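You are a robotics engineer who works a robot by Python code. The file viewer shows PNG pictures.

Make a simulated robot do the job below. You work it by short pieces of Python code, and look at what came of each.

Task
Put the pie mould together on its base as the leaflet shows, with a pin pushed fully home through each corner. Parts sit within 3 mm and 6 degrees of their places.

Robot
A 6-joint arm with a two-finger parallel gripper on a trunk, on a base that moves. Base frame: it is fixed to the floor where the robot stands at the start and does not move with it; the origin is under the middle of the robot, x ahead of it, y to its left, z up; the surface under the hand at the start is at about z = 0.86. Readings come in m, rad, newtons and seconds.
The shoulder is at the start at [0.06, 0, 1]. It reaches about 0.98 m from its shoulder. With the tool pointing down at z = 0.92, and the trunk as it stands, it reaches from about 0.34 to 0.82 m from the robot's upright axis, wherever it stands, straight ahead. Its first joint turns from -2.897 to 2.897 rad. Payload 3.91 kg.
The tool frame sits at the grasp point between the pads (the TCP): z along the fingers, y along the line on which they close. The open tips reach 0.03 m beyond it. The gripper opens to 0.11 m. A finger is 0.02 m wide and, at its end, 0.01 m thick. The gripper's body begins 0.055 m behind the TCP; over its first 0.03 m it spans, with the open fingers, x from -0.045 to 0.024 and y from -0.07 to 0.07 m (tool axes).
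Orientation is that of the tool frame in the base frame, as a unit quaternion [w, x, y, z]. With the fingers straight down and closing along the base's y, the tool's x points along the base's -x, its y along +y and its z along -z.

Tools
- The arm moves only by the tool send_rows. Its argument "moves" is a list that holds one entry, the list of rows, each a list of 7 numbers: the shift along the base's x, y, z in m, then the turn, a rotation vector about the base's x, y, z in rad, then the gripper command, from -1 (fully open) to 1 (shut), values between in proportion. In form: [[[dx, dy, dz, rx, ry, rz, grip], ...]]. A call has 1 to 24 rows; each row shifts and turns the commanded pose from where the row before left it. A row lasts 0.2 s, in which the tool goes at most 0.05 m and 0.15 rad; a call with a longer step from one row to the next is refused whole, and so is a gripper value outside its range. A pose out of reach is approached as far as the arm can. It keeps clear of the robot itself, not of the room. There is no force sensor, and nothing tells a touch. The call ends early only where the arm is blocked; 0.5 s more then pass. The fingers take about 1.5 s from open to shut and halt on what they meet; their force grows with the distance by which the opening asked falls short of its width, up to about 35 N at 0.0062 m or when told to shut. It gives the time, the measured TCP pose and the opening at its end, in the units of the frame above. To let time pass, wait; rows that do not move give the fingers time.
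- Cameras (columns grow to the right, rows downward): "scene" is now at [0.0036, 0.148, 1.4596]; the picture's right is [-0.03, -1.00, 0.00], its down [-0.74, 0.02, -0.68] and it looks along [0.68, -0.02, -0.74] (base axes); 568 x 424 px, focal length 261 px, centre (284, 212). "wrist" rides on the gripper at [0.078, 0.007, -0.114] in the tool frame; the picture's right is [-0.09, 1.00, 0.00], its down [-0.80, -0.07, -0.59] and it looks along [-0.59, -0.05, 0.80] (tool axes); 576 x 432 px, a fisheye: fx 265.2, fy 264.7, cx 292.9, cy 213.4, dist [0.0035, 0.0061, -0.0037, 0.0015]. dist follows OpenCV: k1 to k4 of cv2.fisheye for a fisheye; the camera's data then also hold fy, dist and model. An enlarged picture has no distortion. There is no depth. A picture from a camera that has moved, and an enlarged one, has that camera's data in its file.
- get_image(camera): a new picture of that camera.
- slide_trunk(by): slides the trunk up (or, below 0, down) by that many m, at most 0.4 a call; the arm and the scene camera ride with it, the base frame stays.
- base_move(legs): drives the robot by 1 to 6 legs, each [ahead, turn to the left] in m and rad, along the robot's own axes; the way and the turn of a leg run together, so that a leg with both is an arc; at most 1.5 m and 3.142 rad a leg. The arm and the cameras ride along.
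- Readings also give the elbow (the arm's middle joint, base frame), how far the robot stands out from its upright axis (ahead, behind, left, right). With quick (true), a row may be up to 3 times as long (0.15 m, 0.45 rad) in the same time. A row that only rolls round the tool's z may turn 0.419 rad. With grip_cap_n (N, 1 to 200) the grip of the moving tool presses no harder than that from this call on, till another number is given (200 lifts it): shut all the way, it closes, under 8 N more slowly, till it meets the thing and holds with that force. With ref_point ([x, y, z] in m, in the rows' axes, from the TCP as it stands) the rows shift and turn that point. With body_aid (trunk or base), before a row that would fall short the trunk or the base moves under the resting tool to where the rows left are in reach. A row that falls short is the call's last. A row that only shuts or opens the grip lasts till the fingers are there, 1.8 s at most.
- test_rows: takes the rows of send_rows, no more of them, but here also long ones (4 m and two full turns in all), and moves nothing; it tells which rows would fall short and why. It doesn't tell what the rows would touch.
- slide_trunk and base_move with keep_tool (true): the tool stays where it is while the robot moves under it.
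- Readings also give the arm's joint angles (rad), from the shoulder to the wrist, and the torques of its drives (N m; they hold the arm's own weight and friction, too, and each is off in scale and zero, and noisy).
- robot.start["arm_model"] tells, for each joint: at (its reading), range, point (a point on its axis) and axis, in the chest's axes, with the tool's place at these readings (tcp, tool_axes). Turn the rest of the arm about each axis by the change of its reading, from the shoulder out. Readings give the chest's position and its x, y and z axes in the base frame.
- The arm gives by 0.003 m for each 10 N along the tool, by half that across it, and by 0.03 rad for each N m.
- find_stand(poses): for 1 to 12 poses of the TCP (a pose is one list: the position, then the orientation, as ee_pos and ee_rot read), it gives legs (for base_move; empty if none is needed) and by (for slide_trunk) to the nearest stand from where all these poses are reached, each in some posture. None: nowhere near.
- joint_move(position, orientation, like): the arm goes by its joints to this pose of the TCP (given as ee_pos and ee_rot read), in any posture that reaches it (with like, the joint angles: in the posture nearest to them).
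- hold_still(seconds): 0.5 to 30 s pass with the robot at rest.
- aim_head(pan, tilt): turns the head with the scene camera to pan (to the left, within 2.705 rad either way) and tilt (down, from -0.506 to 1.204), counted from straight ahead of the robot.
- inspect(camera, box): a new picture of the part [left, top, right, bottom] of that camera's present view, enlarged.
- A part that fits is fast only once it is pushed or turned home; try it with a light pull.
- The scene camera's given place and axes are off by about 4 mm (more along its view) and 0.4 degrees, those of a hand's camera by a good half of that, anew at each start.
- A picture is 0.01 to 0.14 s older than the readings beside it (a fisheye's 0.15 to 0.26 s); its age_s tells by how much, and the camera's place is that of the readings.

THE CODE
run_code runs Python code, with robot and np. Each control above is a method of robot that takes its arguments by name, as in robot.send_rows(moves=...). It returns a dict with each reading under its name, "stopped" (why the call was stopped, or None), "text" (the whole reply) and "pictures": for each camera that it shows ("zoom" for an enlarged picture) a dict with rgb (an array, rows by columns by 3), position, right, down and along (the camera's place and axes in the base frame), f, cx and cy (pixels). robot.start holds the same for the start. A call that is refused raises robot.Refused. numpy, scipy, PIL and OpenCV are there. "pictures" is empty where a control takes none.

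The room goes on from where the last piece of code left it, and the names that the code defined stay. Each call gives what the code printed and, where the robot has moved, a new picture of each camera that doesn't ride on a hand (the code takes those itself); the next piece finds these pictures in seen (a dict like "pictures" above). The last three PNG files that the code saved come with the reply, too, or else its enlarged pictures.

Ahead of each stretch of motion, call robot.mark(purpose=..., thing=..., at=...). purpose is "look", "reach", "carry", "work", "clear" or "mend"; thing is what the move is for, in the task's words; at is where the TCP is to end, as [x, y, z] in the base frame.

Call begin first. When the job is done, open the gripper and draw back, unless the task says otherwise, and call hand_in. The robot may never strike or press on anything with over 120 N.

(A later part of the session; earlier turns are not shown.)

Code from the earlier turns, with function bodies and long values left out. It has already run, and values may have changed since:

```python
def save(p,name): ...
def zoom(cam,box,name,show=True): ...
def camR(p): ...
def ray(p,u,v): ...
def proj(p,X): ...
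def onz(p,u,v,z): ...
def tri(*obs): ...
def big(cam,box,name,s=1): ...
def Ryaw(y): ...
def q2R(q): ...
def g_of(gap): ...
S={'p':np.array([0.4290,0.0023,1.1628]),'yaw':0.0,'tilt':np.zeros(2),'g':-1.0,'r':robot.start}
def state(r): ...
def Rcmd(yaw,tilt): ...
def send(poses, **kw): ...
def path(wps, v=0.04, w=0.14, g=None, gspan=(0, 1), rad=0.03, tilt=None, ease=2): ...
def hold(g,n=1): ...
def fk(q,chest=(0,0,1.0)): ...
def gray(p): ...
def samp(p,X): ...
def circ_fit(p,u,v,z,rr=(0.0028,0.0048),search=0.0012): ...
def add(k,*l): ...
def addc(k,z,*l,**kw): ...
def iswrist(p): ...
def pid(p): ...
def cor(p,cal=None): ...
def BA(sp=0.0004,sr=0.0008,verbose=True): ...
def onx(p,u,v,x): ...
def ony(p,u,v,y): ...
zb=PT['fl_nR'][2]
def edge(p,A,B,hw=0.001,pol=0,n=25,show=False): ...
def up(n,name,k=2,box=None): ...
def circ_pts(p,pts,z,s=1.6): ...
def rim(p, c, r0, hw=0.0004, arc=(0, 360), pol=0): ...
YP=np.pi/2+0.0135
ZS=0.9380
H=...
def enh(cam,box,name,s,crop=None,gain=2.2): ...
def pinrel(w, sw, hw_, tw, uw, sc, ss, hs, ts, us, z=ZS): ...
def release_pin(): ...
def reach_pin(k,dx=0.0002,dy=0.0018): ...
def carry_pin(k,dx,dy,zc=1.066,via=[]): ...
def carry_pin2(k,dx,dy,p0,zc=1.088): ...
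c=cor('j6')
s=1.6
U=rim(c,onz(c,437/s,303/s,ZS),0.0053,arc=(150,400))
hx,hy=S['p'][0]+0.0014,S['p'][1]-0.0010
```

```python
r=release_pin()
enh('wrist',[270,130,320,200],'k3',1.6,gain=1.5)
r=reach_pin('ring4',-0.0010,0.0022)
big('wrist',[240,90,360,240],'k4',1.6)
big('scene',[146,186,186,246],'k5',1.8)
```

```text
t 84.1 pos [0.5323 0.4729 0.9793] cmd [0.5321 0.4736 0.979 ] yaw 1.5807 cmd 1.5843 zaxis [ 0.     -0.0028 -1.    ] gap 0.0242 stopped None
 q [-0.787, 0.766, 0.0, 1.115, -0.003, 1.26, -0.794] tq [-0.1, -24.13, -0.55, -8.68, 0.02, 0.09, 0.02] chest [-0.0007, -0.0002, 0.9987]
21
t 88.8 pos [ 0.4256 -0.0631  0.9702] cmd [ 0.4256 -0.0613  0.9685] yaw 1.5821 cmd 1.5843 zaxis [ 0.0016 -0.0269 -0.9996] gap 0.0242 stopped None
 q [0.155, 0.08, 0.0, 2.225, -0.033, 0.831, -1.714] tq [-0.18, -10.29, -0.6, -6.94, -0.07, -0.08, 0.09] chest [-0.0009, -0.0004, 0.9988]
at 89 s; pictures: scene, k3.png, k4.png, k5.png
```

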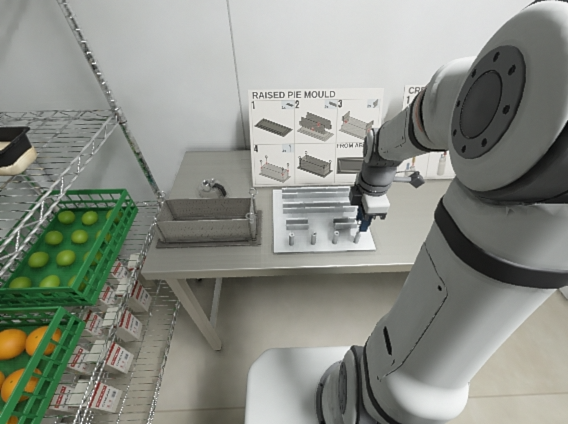

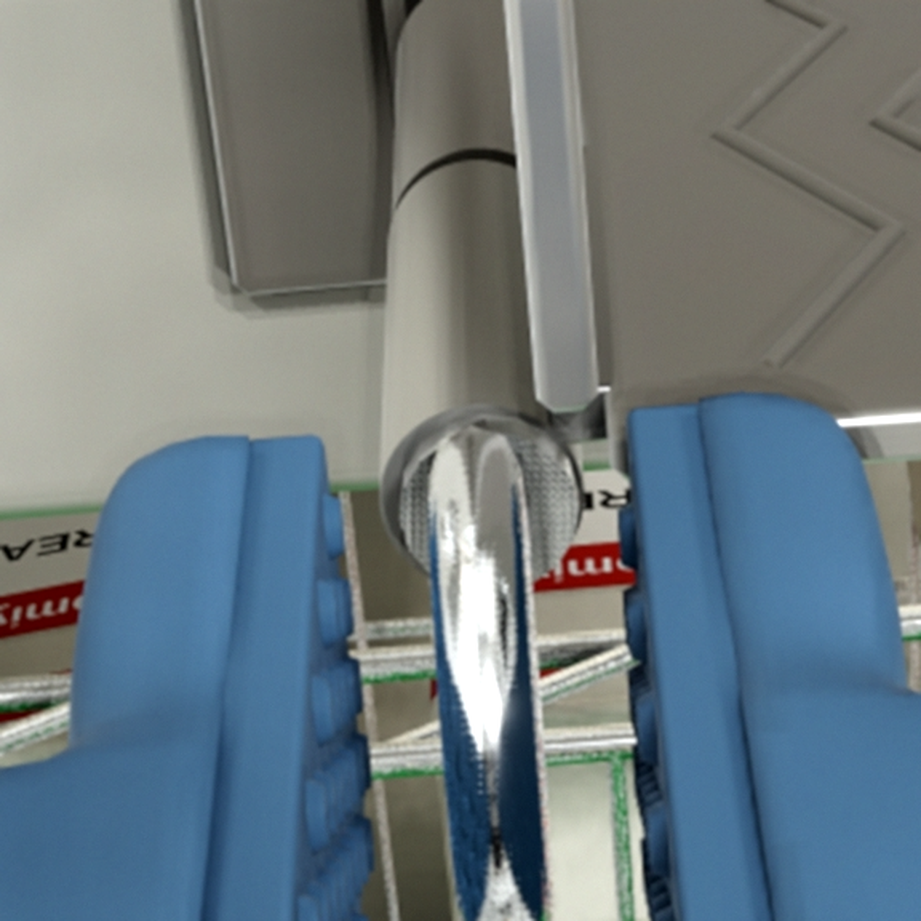

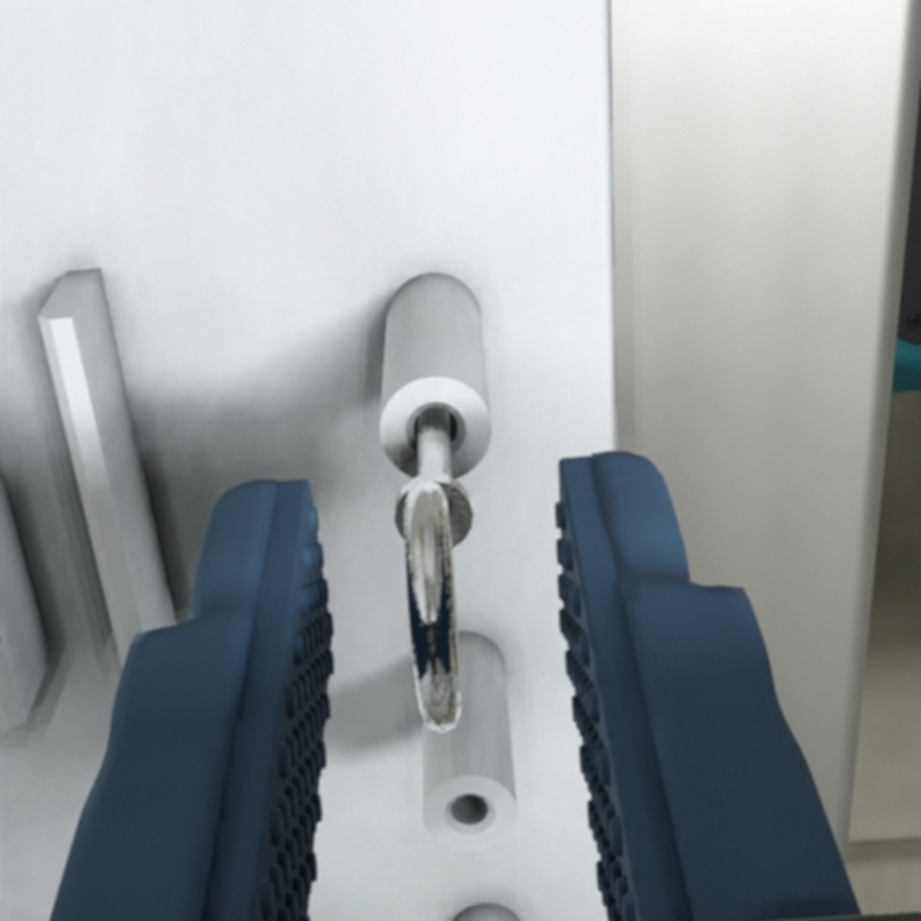

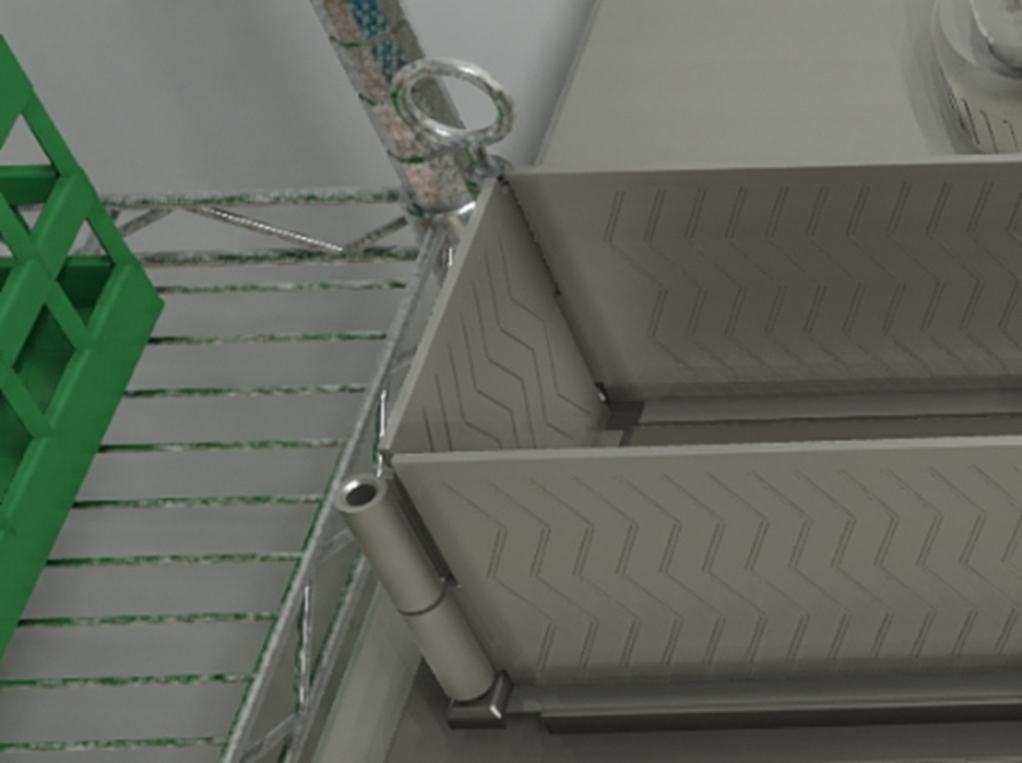

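```python
H['nL']=onz(cor('k5'),360/1.8,494/1.8,ZS);print(H['nL'])
r=carry_pin2('nL',-0.0008,0.0008,S['p']+[0.001,0.0006,0],zc=1.096)
enh('wrist',[272,118,320,166],'k6',1.6,gain=1.8); enh('scene',[137,200,167,234],'k7',1.8,gain=1.6)
```

```text
[0.4412 0.4721 0.938 ]
t 89.5 pos [ 0.4274 -0.0622  0.97  ] cmd [ 0.4266 -0.0607  0.9685] yaw 1.5821 cmd 1.5843 zaxis [ 0.0001 -0.0255 -0.9997] gap 0.0034 stopped None
 q [0.152, 0.084, 0.0, 2.222, -0.035, 0.831, -1.712] tq [-0.07, -10.79, -0.84, -7.17, 0.08, -0.05, 0.02] chest [-0.0009, -0.0004, 0.9987]
21 2
t 94.1 pos [0.4397 0.4747 1.0502] cmd [0.4404 0.4729 1.05  ] yaw 1.5807 cmd 1.5843 zaxis [-0.0028 -0.0057 -1.    ] gap 0.0036 stopped None
 q [-0.897, 0.553, 0.0, 1.292, -0.002, 1.302, -0.682] tq [-0.16, -20.69, -0.56, -8.4, 0.04, -0.01, 0.05] chest [-0.0007, -0.0003, 0.9988]
at 94 s; pictures: scene, k6.png, k7.png
```

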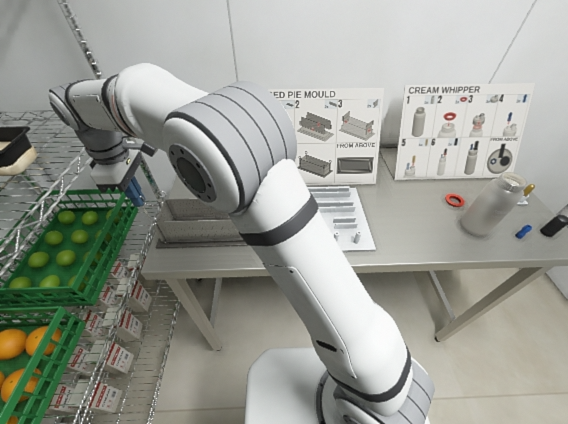

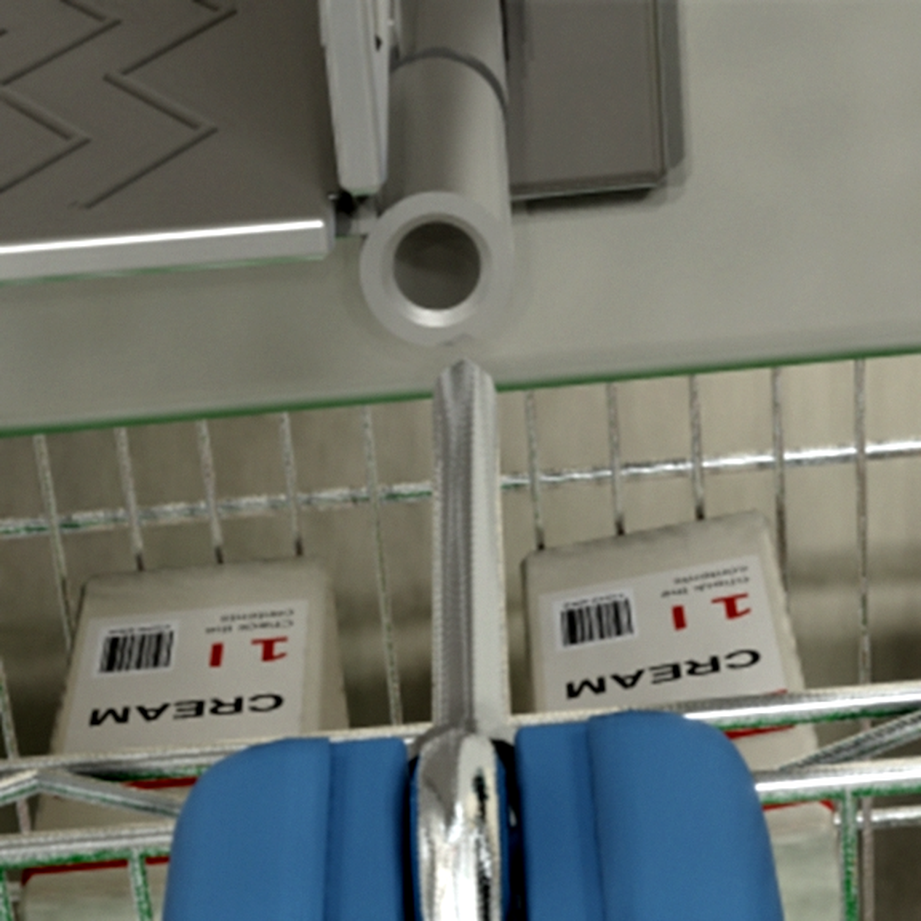

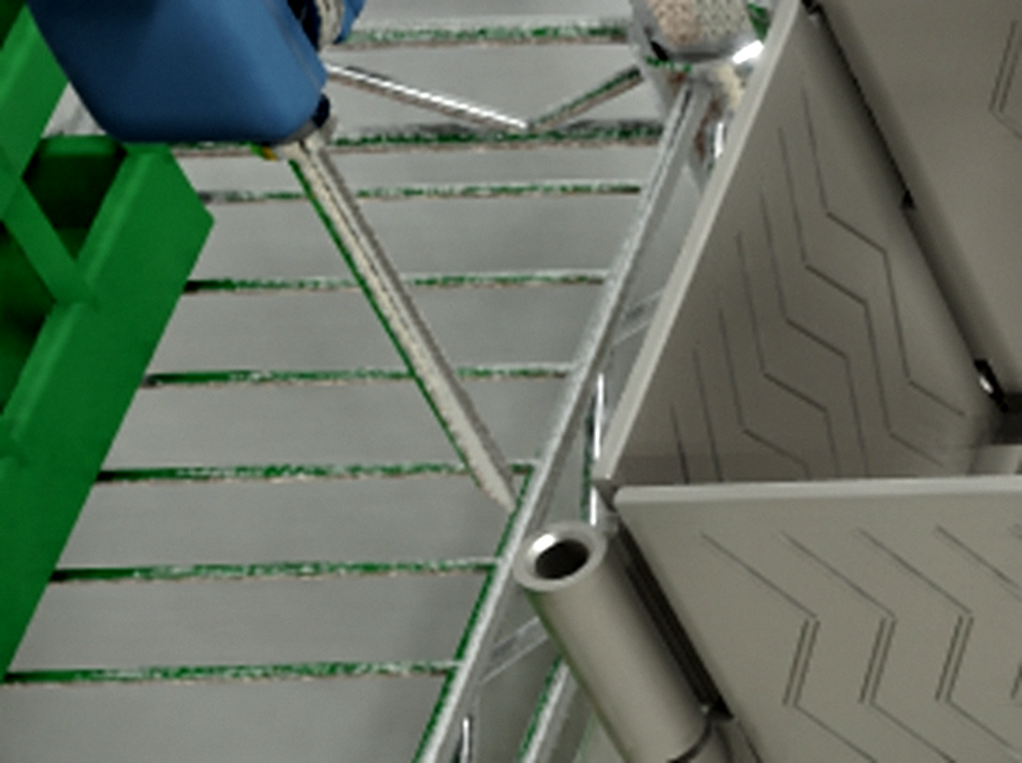

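```python
T,a,ln=pinrel('k6',1.6,(437,269),(463,361),(470,720),'k7',1.8,(560,556),(510,507),(320,180))
c=cor('k6');s=1.6
U=rim(c,onz(c,437/s,269/s,ZS),0.0053);print(U)
print('tip if 9mm up',onz(c,463/s,361/s,ZS+0.009)-U[0])
```

```text
k6 hole [0.4421 0.4711 0.938 ]
k7 hole [0.4415 0.472  0.938 ]
tip rel mm [-1.2262  2.2046 10.1947] axis at tip [-1.4596  1.4291] axis 60 up [-1.0594  2.1975] lean [0.0067 0.0128]
(array([0.4421, 0.4712, 0.938 ]), np.float64(5.09), 0.022)
tip if 9mm up [-0.0014  0.0031  0.009 ]
at 94 s; pictures: none, as the robot has not moved
```

```python
robot.mark(purpose='work',thing='pin',at=[float(H['nL'][0]),float(H['nL'][1]),0.979])
hx,hy=S['p'][0]+0.0011,S['p'][1]-0.0022
r=send([(np.array([hx,hy,1.047]),YP,np.zeros(2),1.0)]+[(np.array([hx,hy,z]),YP,np.zeros(2),1.0) for z in [1.043,1.037,1.030,1.023,1.016,1.009,1.002,0.995,0.990]])
big('wrist',[260,110,340,190],'k8',1.6)
big('scene',[138,204,178,248],'k9',1.8)
```

```text
t 96.5 pos [0.4424 0.4711 0.991 ] cmd [0.4415 0.4707 0.99  ] yaw 1.5807 cmd 1.5843 zaxis [-0.0028 -0.0057 -1.    ] gap 0.0036 stopped None
 q [-0.89, 0.59, 0.0, 1.398, -0.002, 1.159, -0.689] tq [0.22, -21.57, -0.74, -7.89, -0.06, 0.08, 0.0] chest [-0.0008, -0.0003, 0.9987]
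at 97 s; pictures: scene, k8.png, k9.png
```

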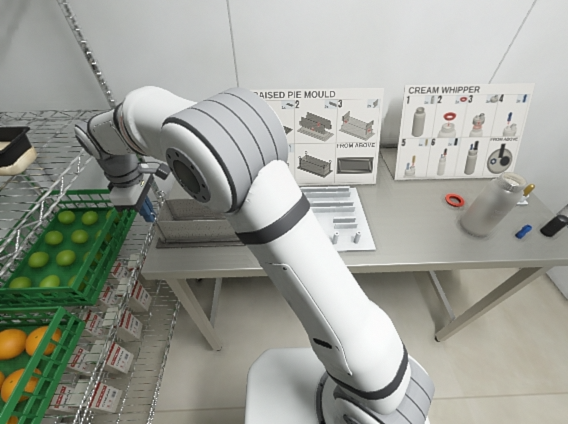

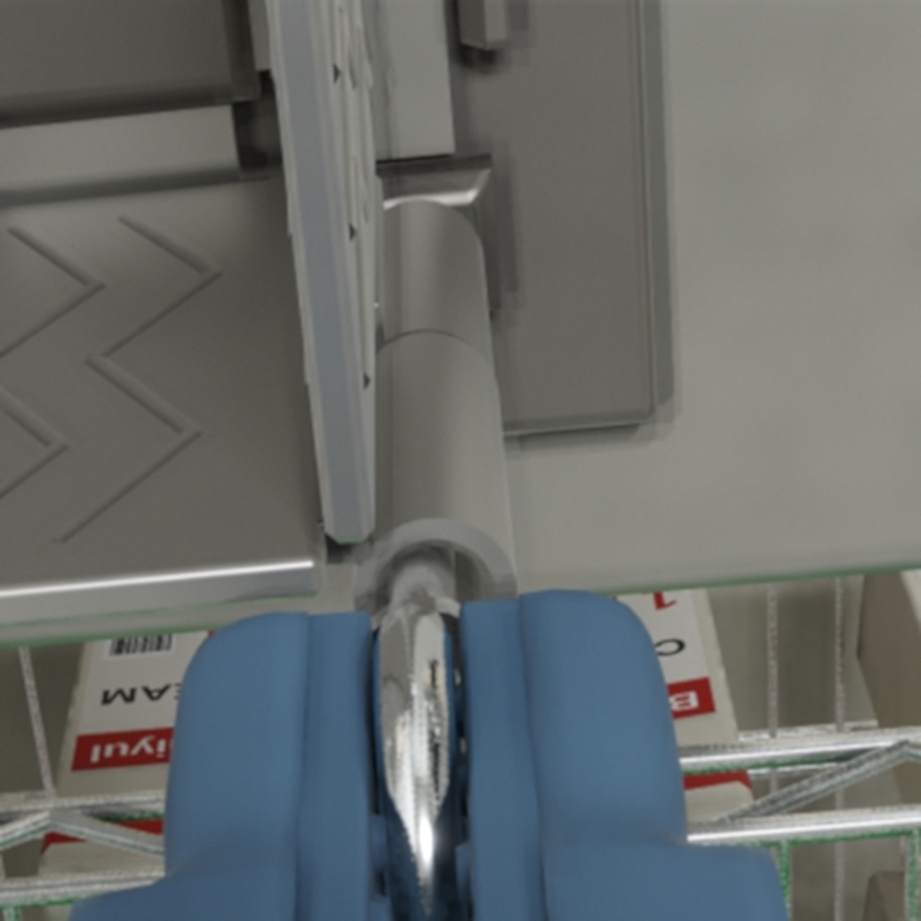

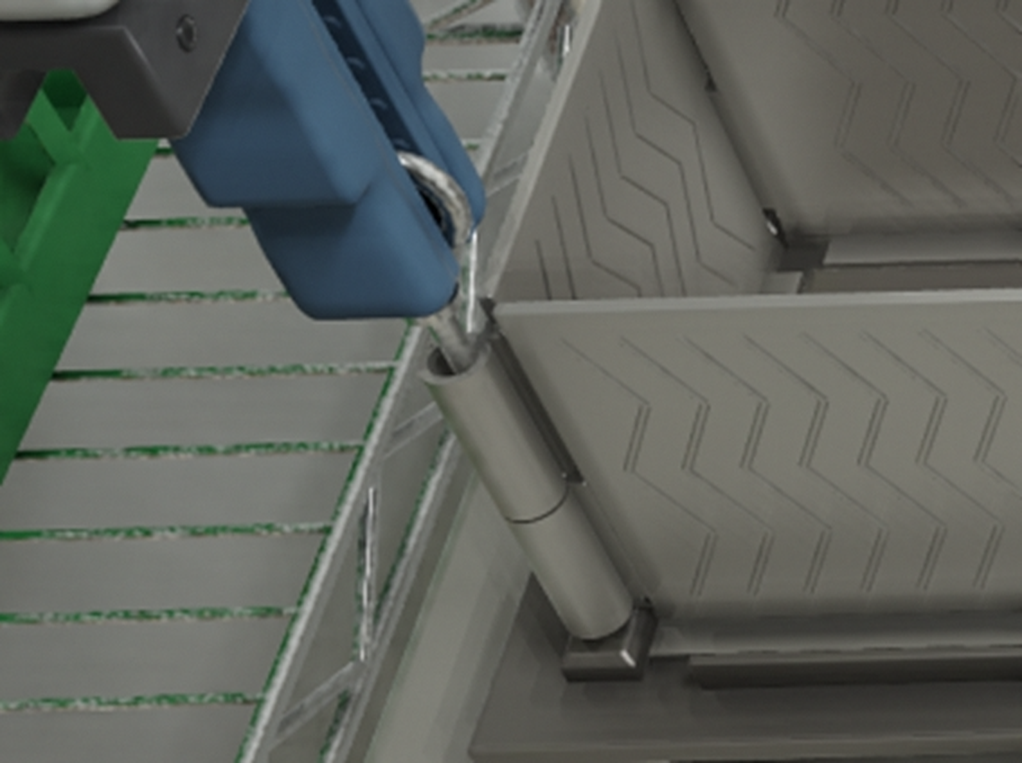

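```python
r=send(path([(hx-0.0005,hy+0.0007,0.9742,YP)],v=0.005))
enh('wrist',[278,140,312,174],'m1',1.6,gain=1.8); big('scene',[138,204,178,248],'m2',1.8)
```

```text
t 97.7 pos [0.4411 0.4717 0.9803] cmd [0.441  0.4714 0.9742] yaw 1.5793 cmd 1.5843 zaxis [ 0.0028 -0.0028 -1.    ] gap 0.0036 stopped None
 q [-0.892, 0.599, 0.0, 1.417, -0.003, 1.127, -0.686] tq [-0.56, -17.38, -0.61, -5.98, 0.02, 0.06, 0.04] chest [-0.0011, -0.0006, 0.9989]
at 98 s; pictures: scene, m1.png, m2.png
```

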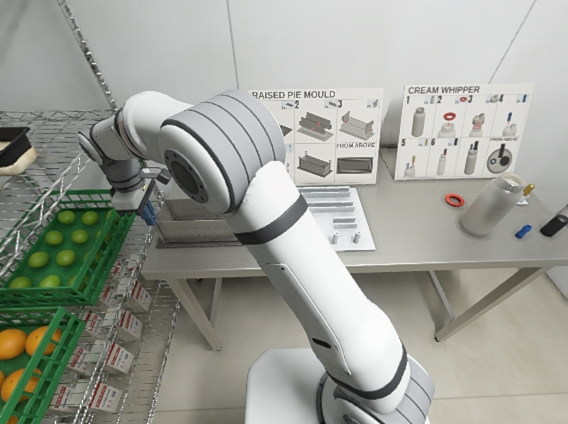

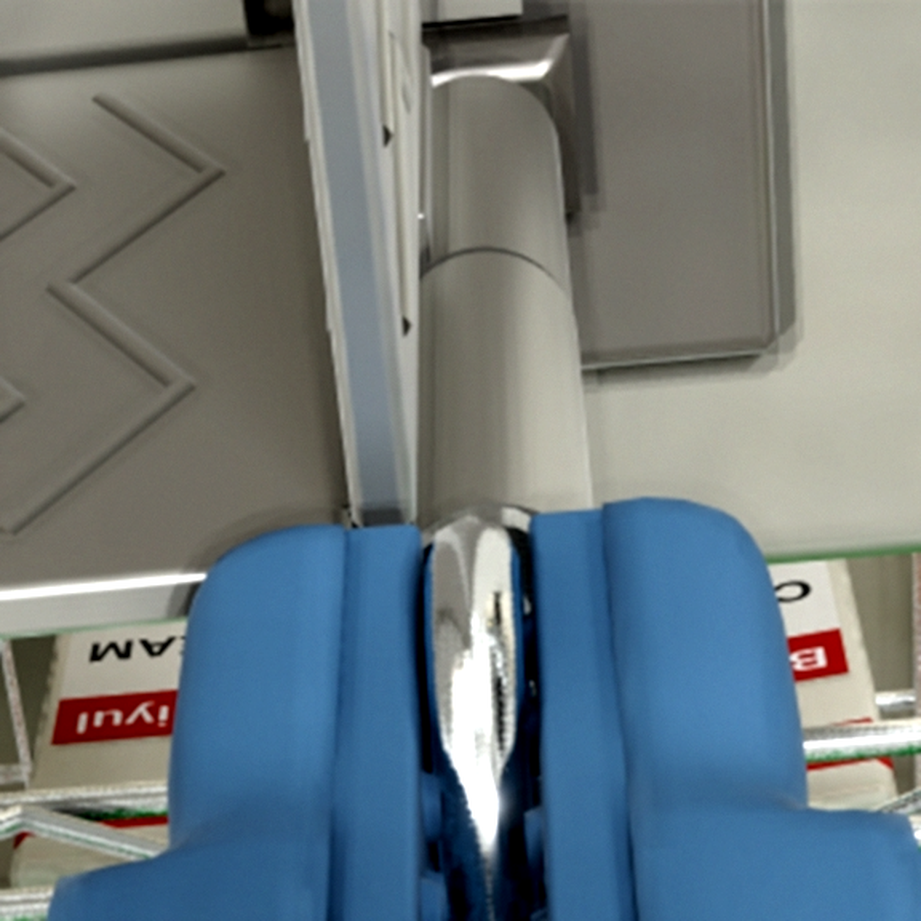

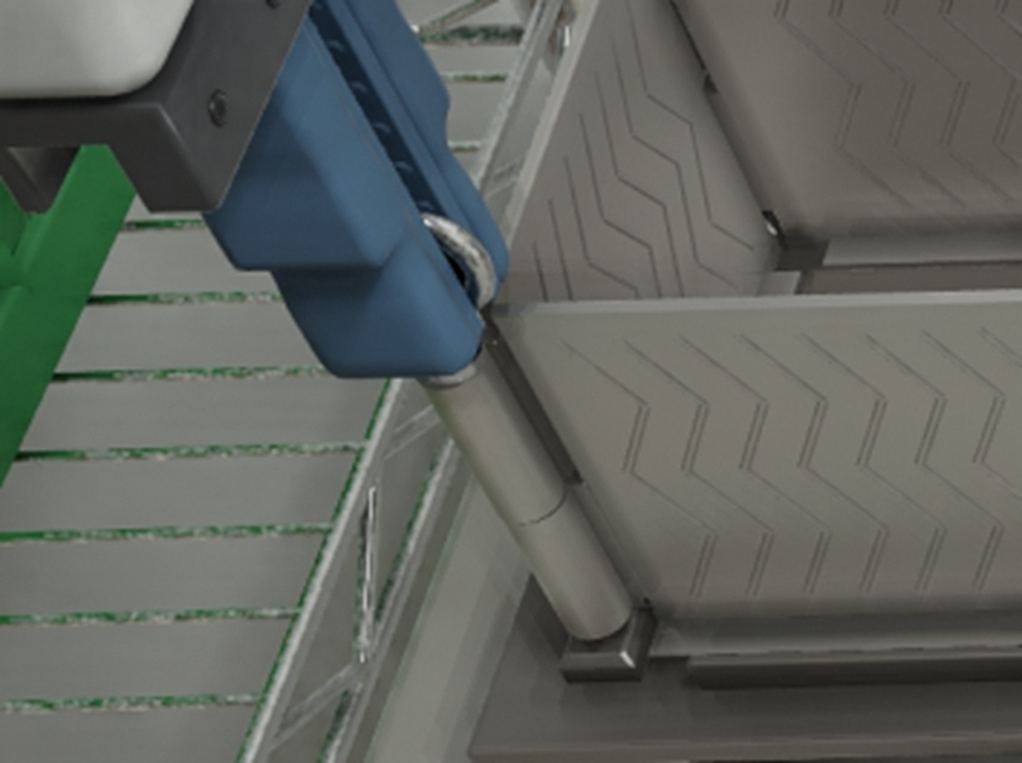

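```python
r=release_pin()
robot.mark(purpose='clear',thing='pie mould',at=[0.45,0.22,1.17])
r=send(path([(S['p'][0],S['p'][1],1.07,YP),(0.45,0.22,1.17,YP)],v=0.04,rad=0.04,ease=3,g=-1.0,gspan=(0.25,0.8)))
big('scene',[146,186,268,256],'n1',1.8)
big('wrist',[200,90,360,250],'n2',1.7)
big('scene',[146,186,196,250],'n3',1.8)
```

```text
t 98.6 pos [0.4414 0.4712 0.98  ] cmd [0.441  0.4714 0.979 ] yaw 1.5793 cmd 1.5843 zaxis [ 0.0028 -0.0028 -1.    ] gap 0.0246 stopped None
 q [-0.892, 0.595, 0.0, 1.419, -0.003, 1.129, -0.686] tq [0.0, -20.63, -0.58, -8.21, 0.03, 0.1, -0.01] chest [-0.0008, -0.0003, 0.9987]
t 101.5 pos [0.4491 0.219  1.1709] cmd [0.45 0.22 1.17] yaw 1.5807 cmd 1.5843 zaxis [-0.0028  0.0028 -1.    ] gap 0.1098 stopped None
 q [-0.511, 0.096, 0.0, 1.627, 0.003, 1.422, -1.07] tq [-0.11, -11.97, -0.55, -8.56, -0.06, 0.08, 0.08] chest [-0.0008, -0.0003, 0.9987]
at 101 s; pictures: scene, n1.png, n2.png, n3.png
```

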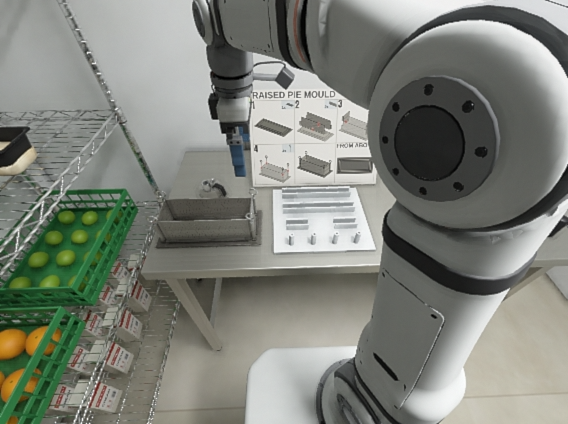

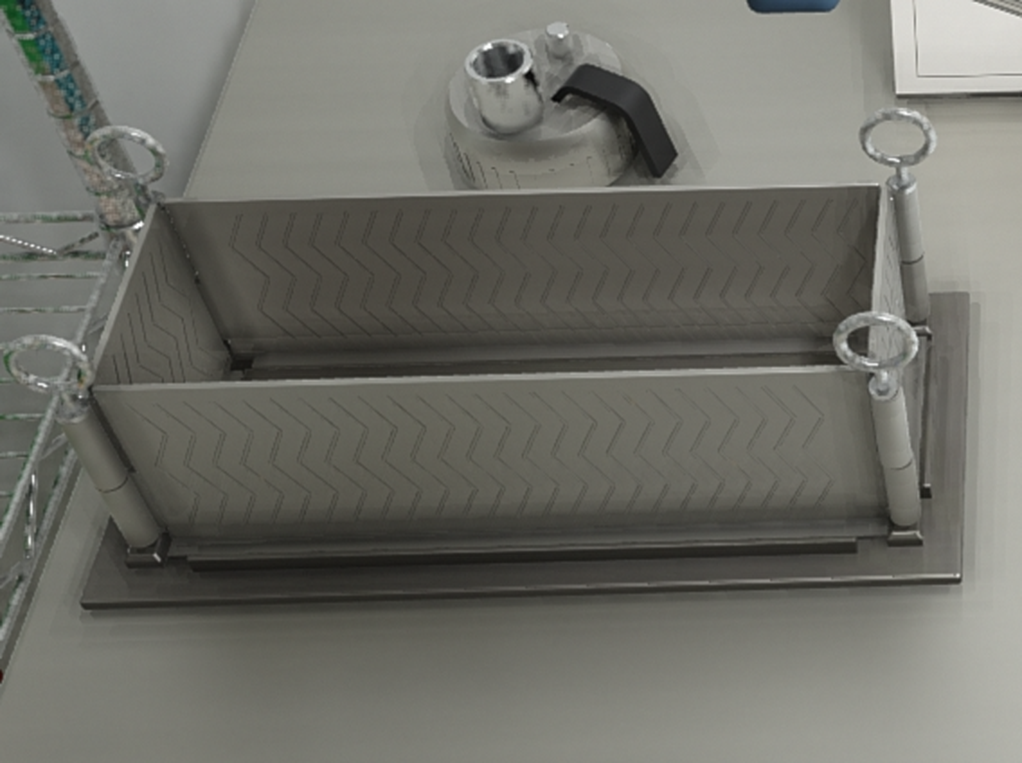

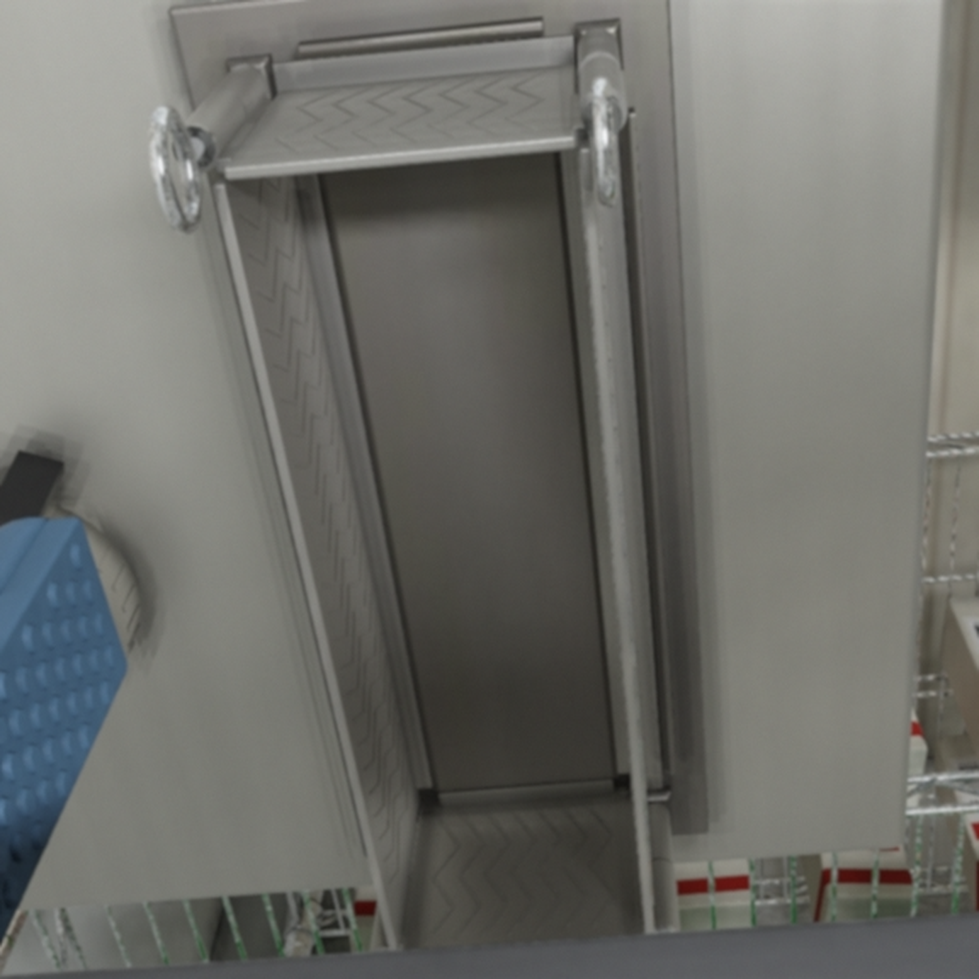

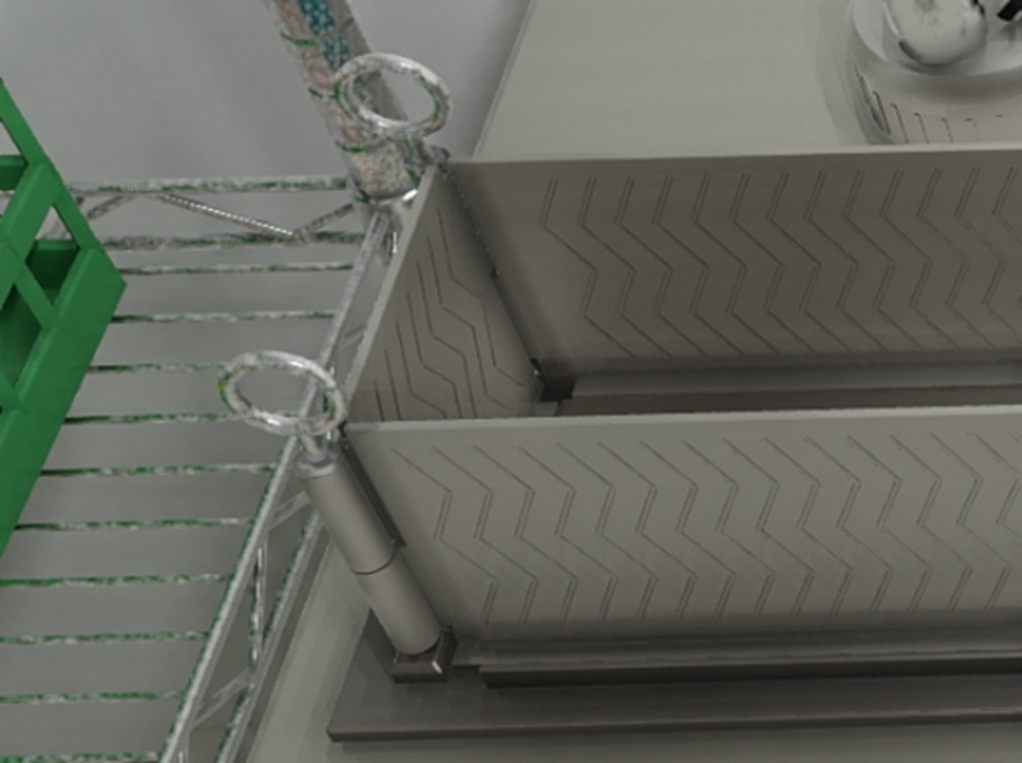

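```python
c=cor('n1');s=1.8
for k,(u,v) in {'nL':(46,365),'fL':(127,154),'nR':(875,342),'fR':(897,137)}.items():
    X=onx(c,u/s,v/s,H[k][0]); print('ring',k,X,'off hole y mm',round((X[1]-H[k][1])*1e3,1))
print('tri nR',tri((c,875/s,342/s),(cor('n2'),603/1.7,141/1.7)),'fR',tri((c,897/s,137/s),(cor('n2'),176/1.7,168/1.7)))
for k,(u,v) in {'near wall L':(93,387),'far wall L':(163,201),'far wall R':(879,185),'near wall R':(868,366)}.items(): print(k,onz(c,u/s,v/s,0.9445))
print('base nR now',onz(c,961/s,577/s,zb),'start',onz(cor('b3'),668/1.8,680/1.8,zb))
print('base nL now',onz(c,81/s,601/s,zb),'start',onz(cor('b1'),51,375,zb))
big('scene',[238,188,268,236],'n4',1.8)
```

```text
ring nL [0.4412 0.4704 0.9609] off hole y mm -1.7
ring fL [0.5332 0.4727 0.9614] off hole y mm -0.4
ring nR [0.4441 0.2212 0.9617] off hole y mm 1.5
ring fR [0.5375 0.2197 0.9597] off hole y mm -0.9
tri nR (array([0.4465, 0.2201, 0.9584]), [1.5, 1.5]) fR (array([0.5383, 0.2183, 0.9585]), [1.6, 1.6])
near wall L [0.4464 0.4637 0.9445]
far wall L [0.5281 0.465  0.9445]
far wall R [0.5304 0.2266 0.9445]
near wall R [0.4495 0.2252 0.9445]
base nR now [0.4252 0.2003 0.8654] start [0.4248 0.2005 0.8654]
base nL now [0.4224 0.4881 0.8654] start [0.4215 0.4881 0.8654]
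at 101 s; pictures: n4.png
```

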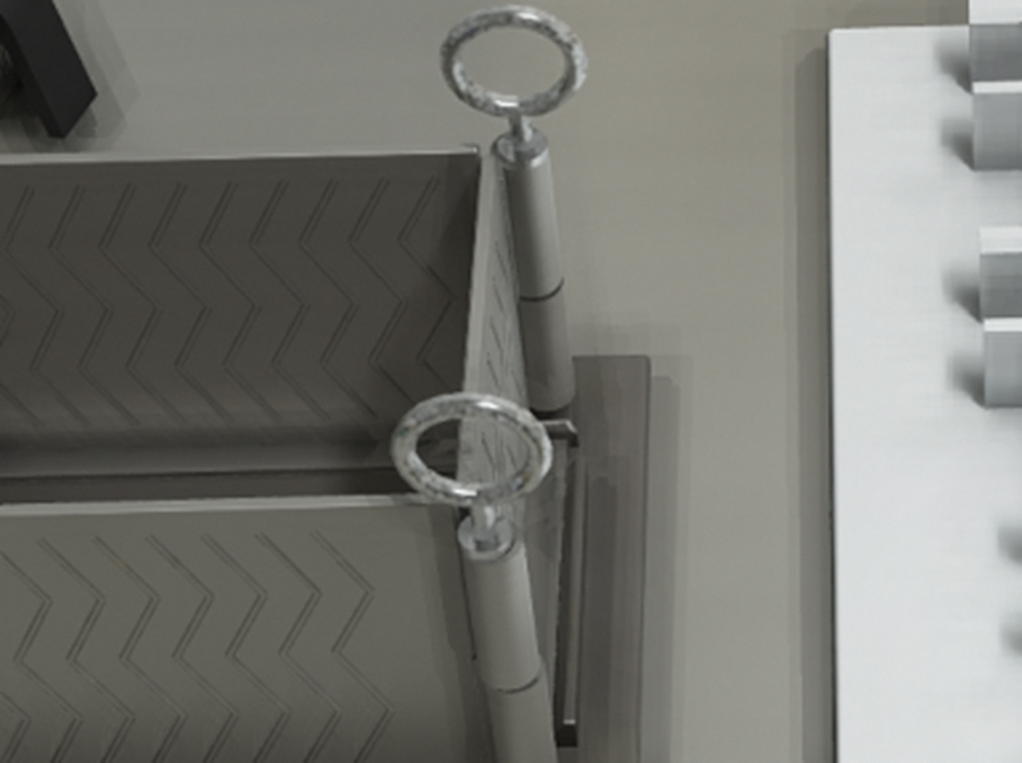

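Request:
hand_in()

```text
Handed in.
```

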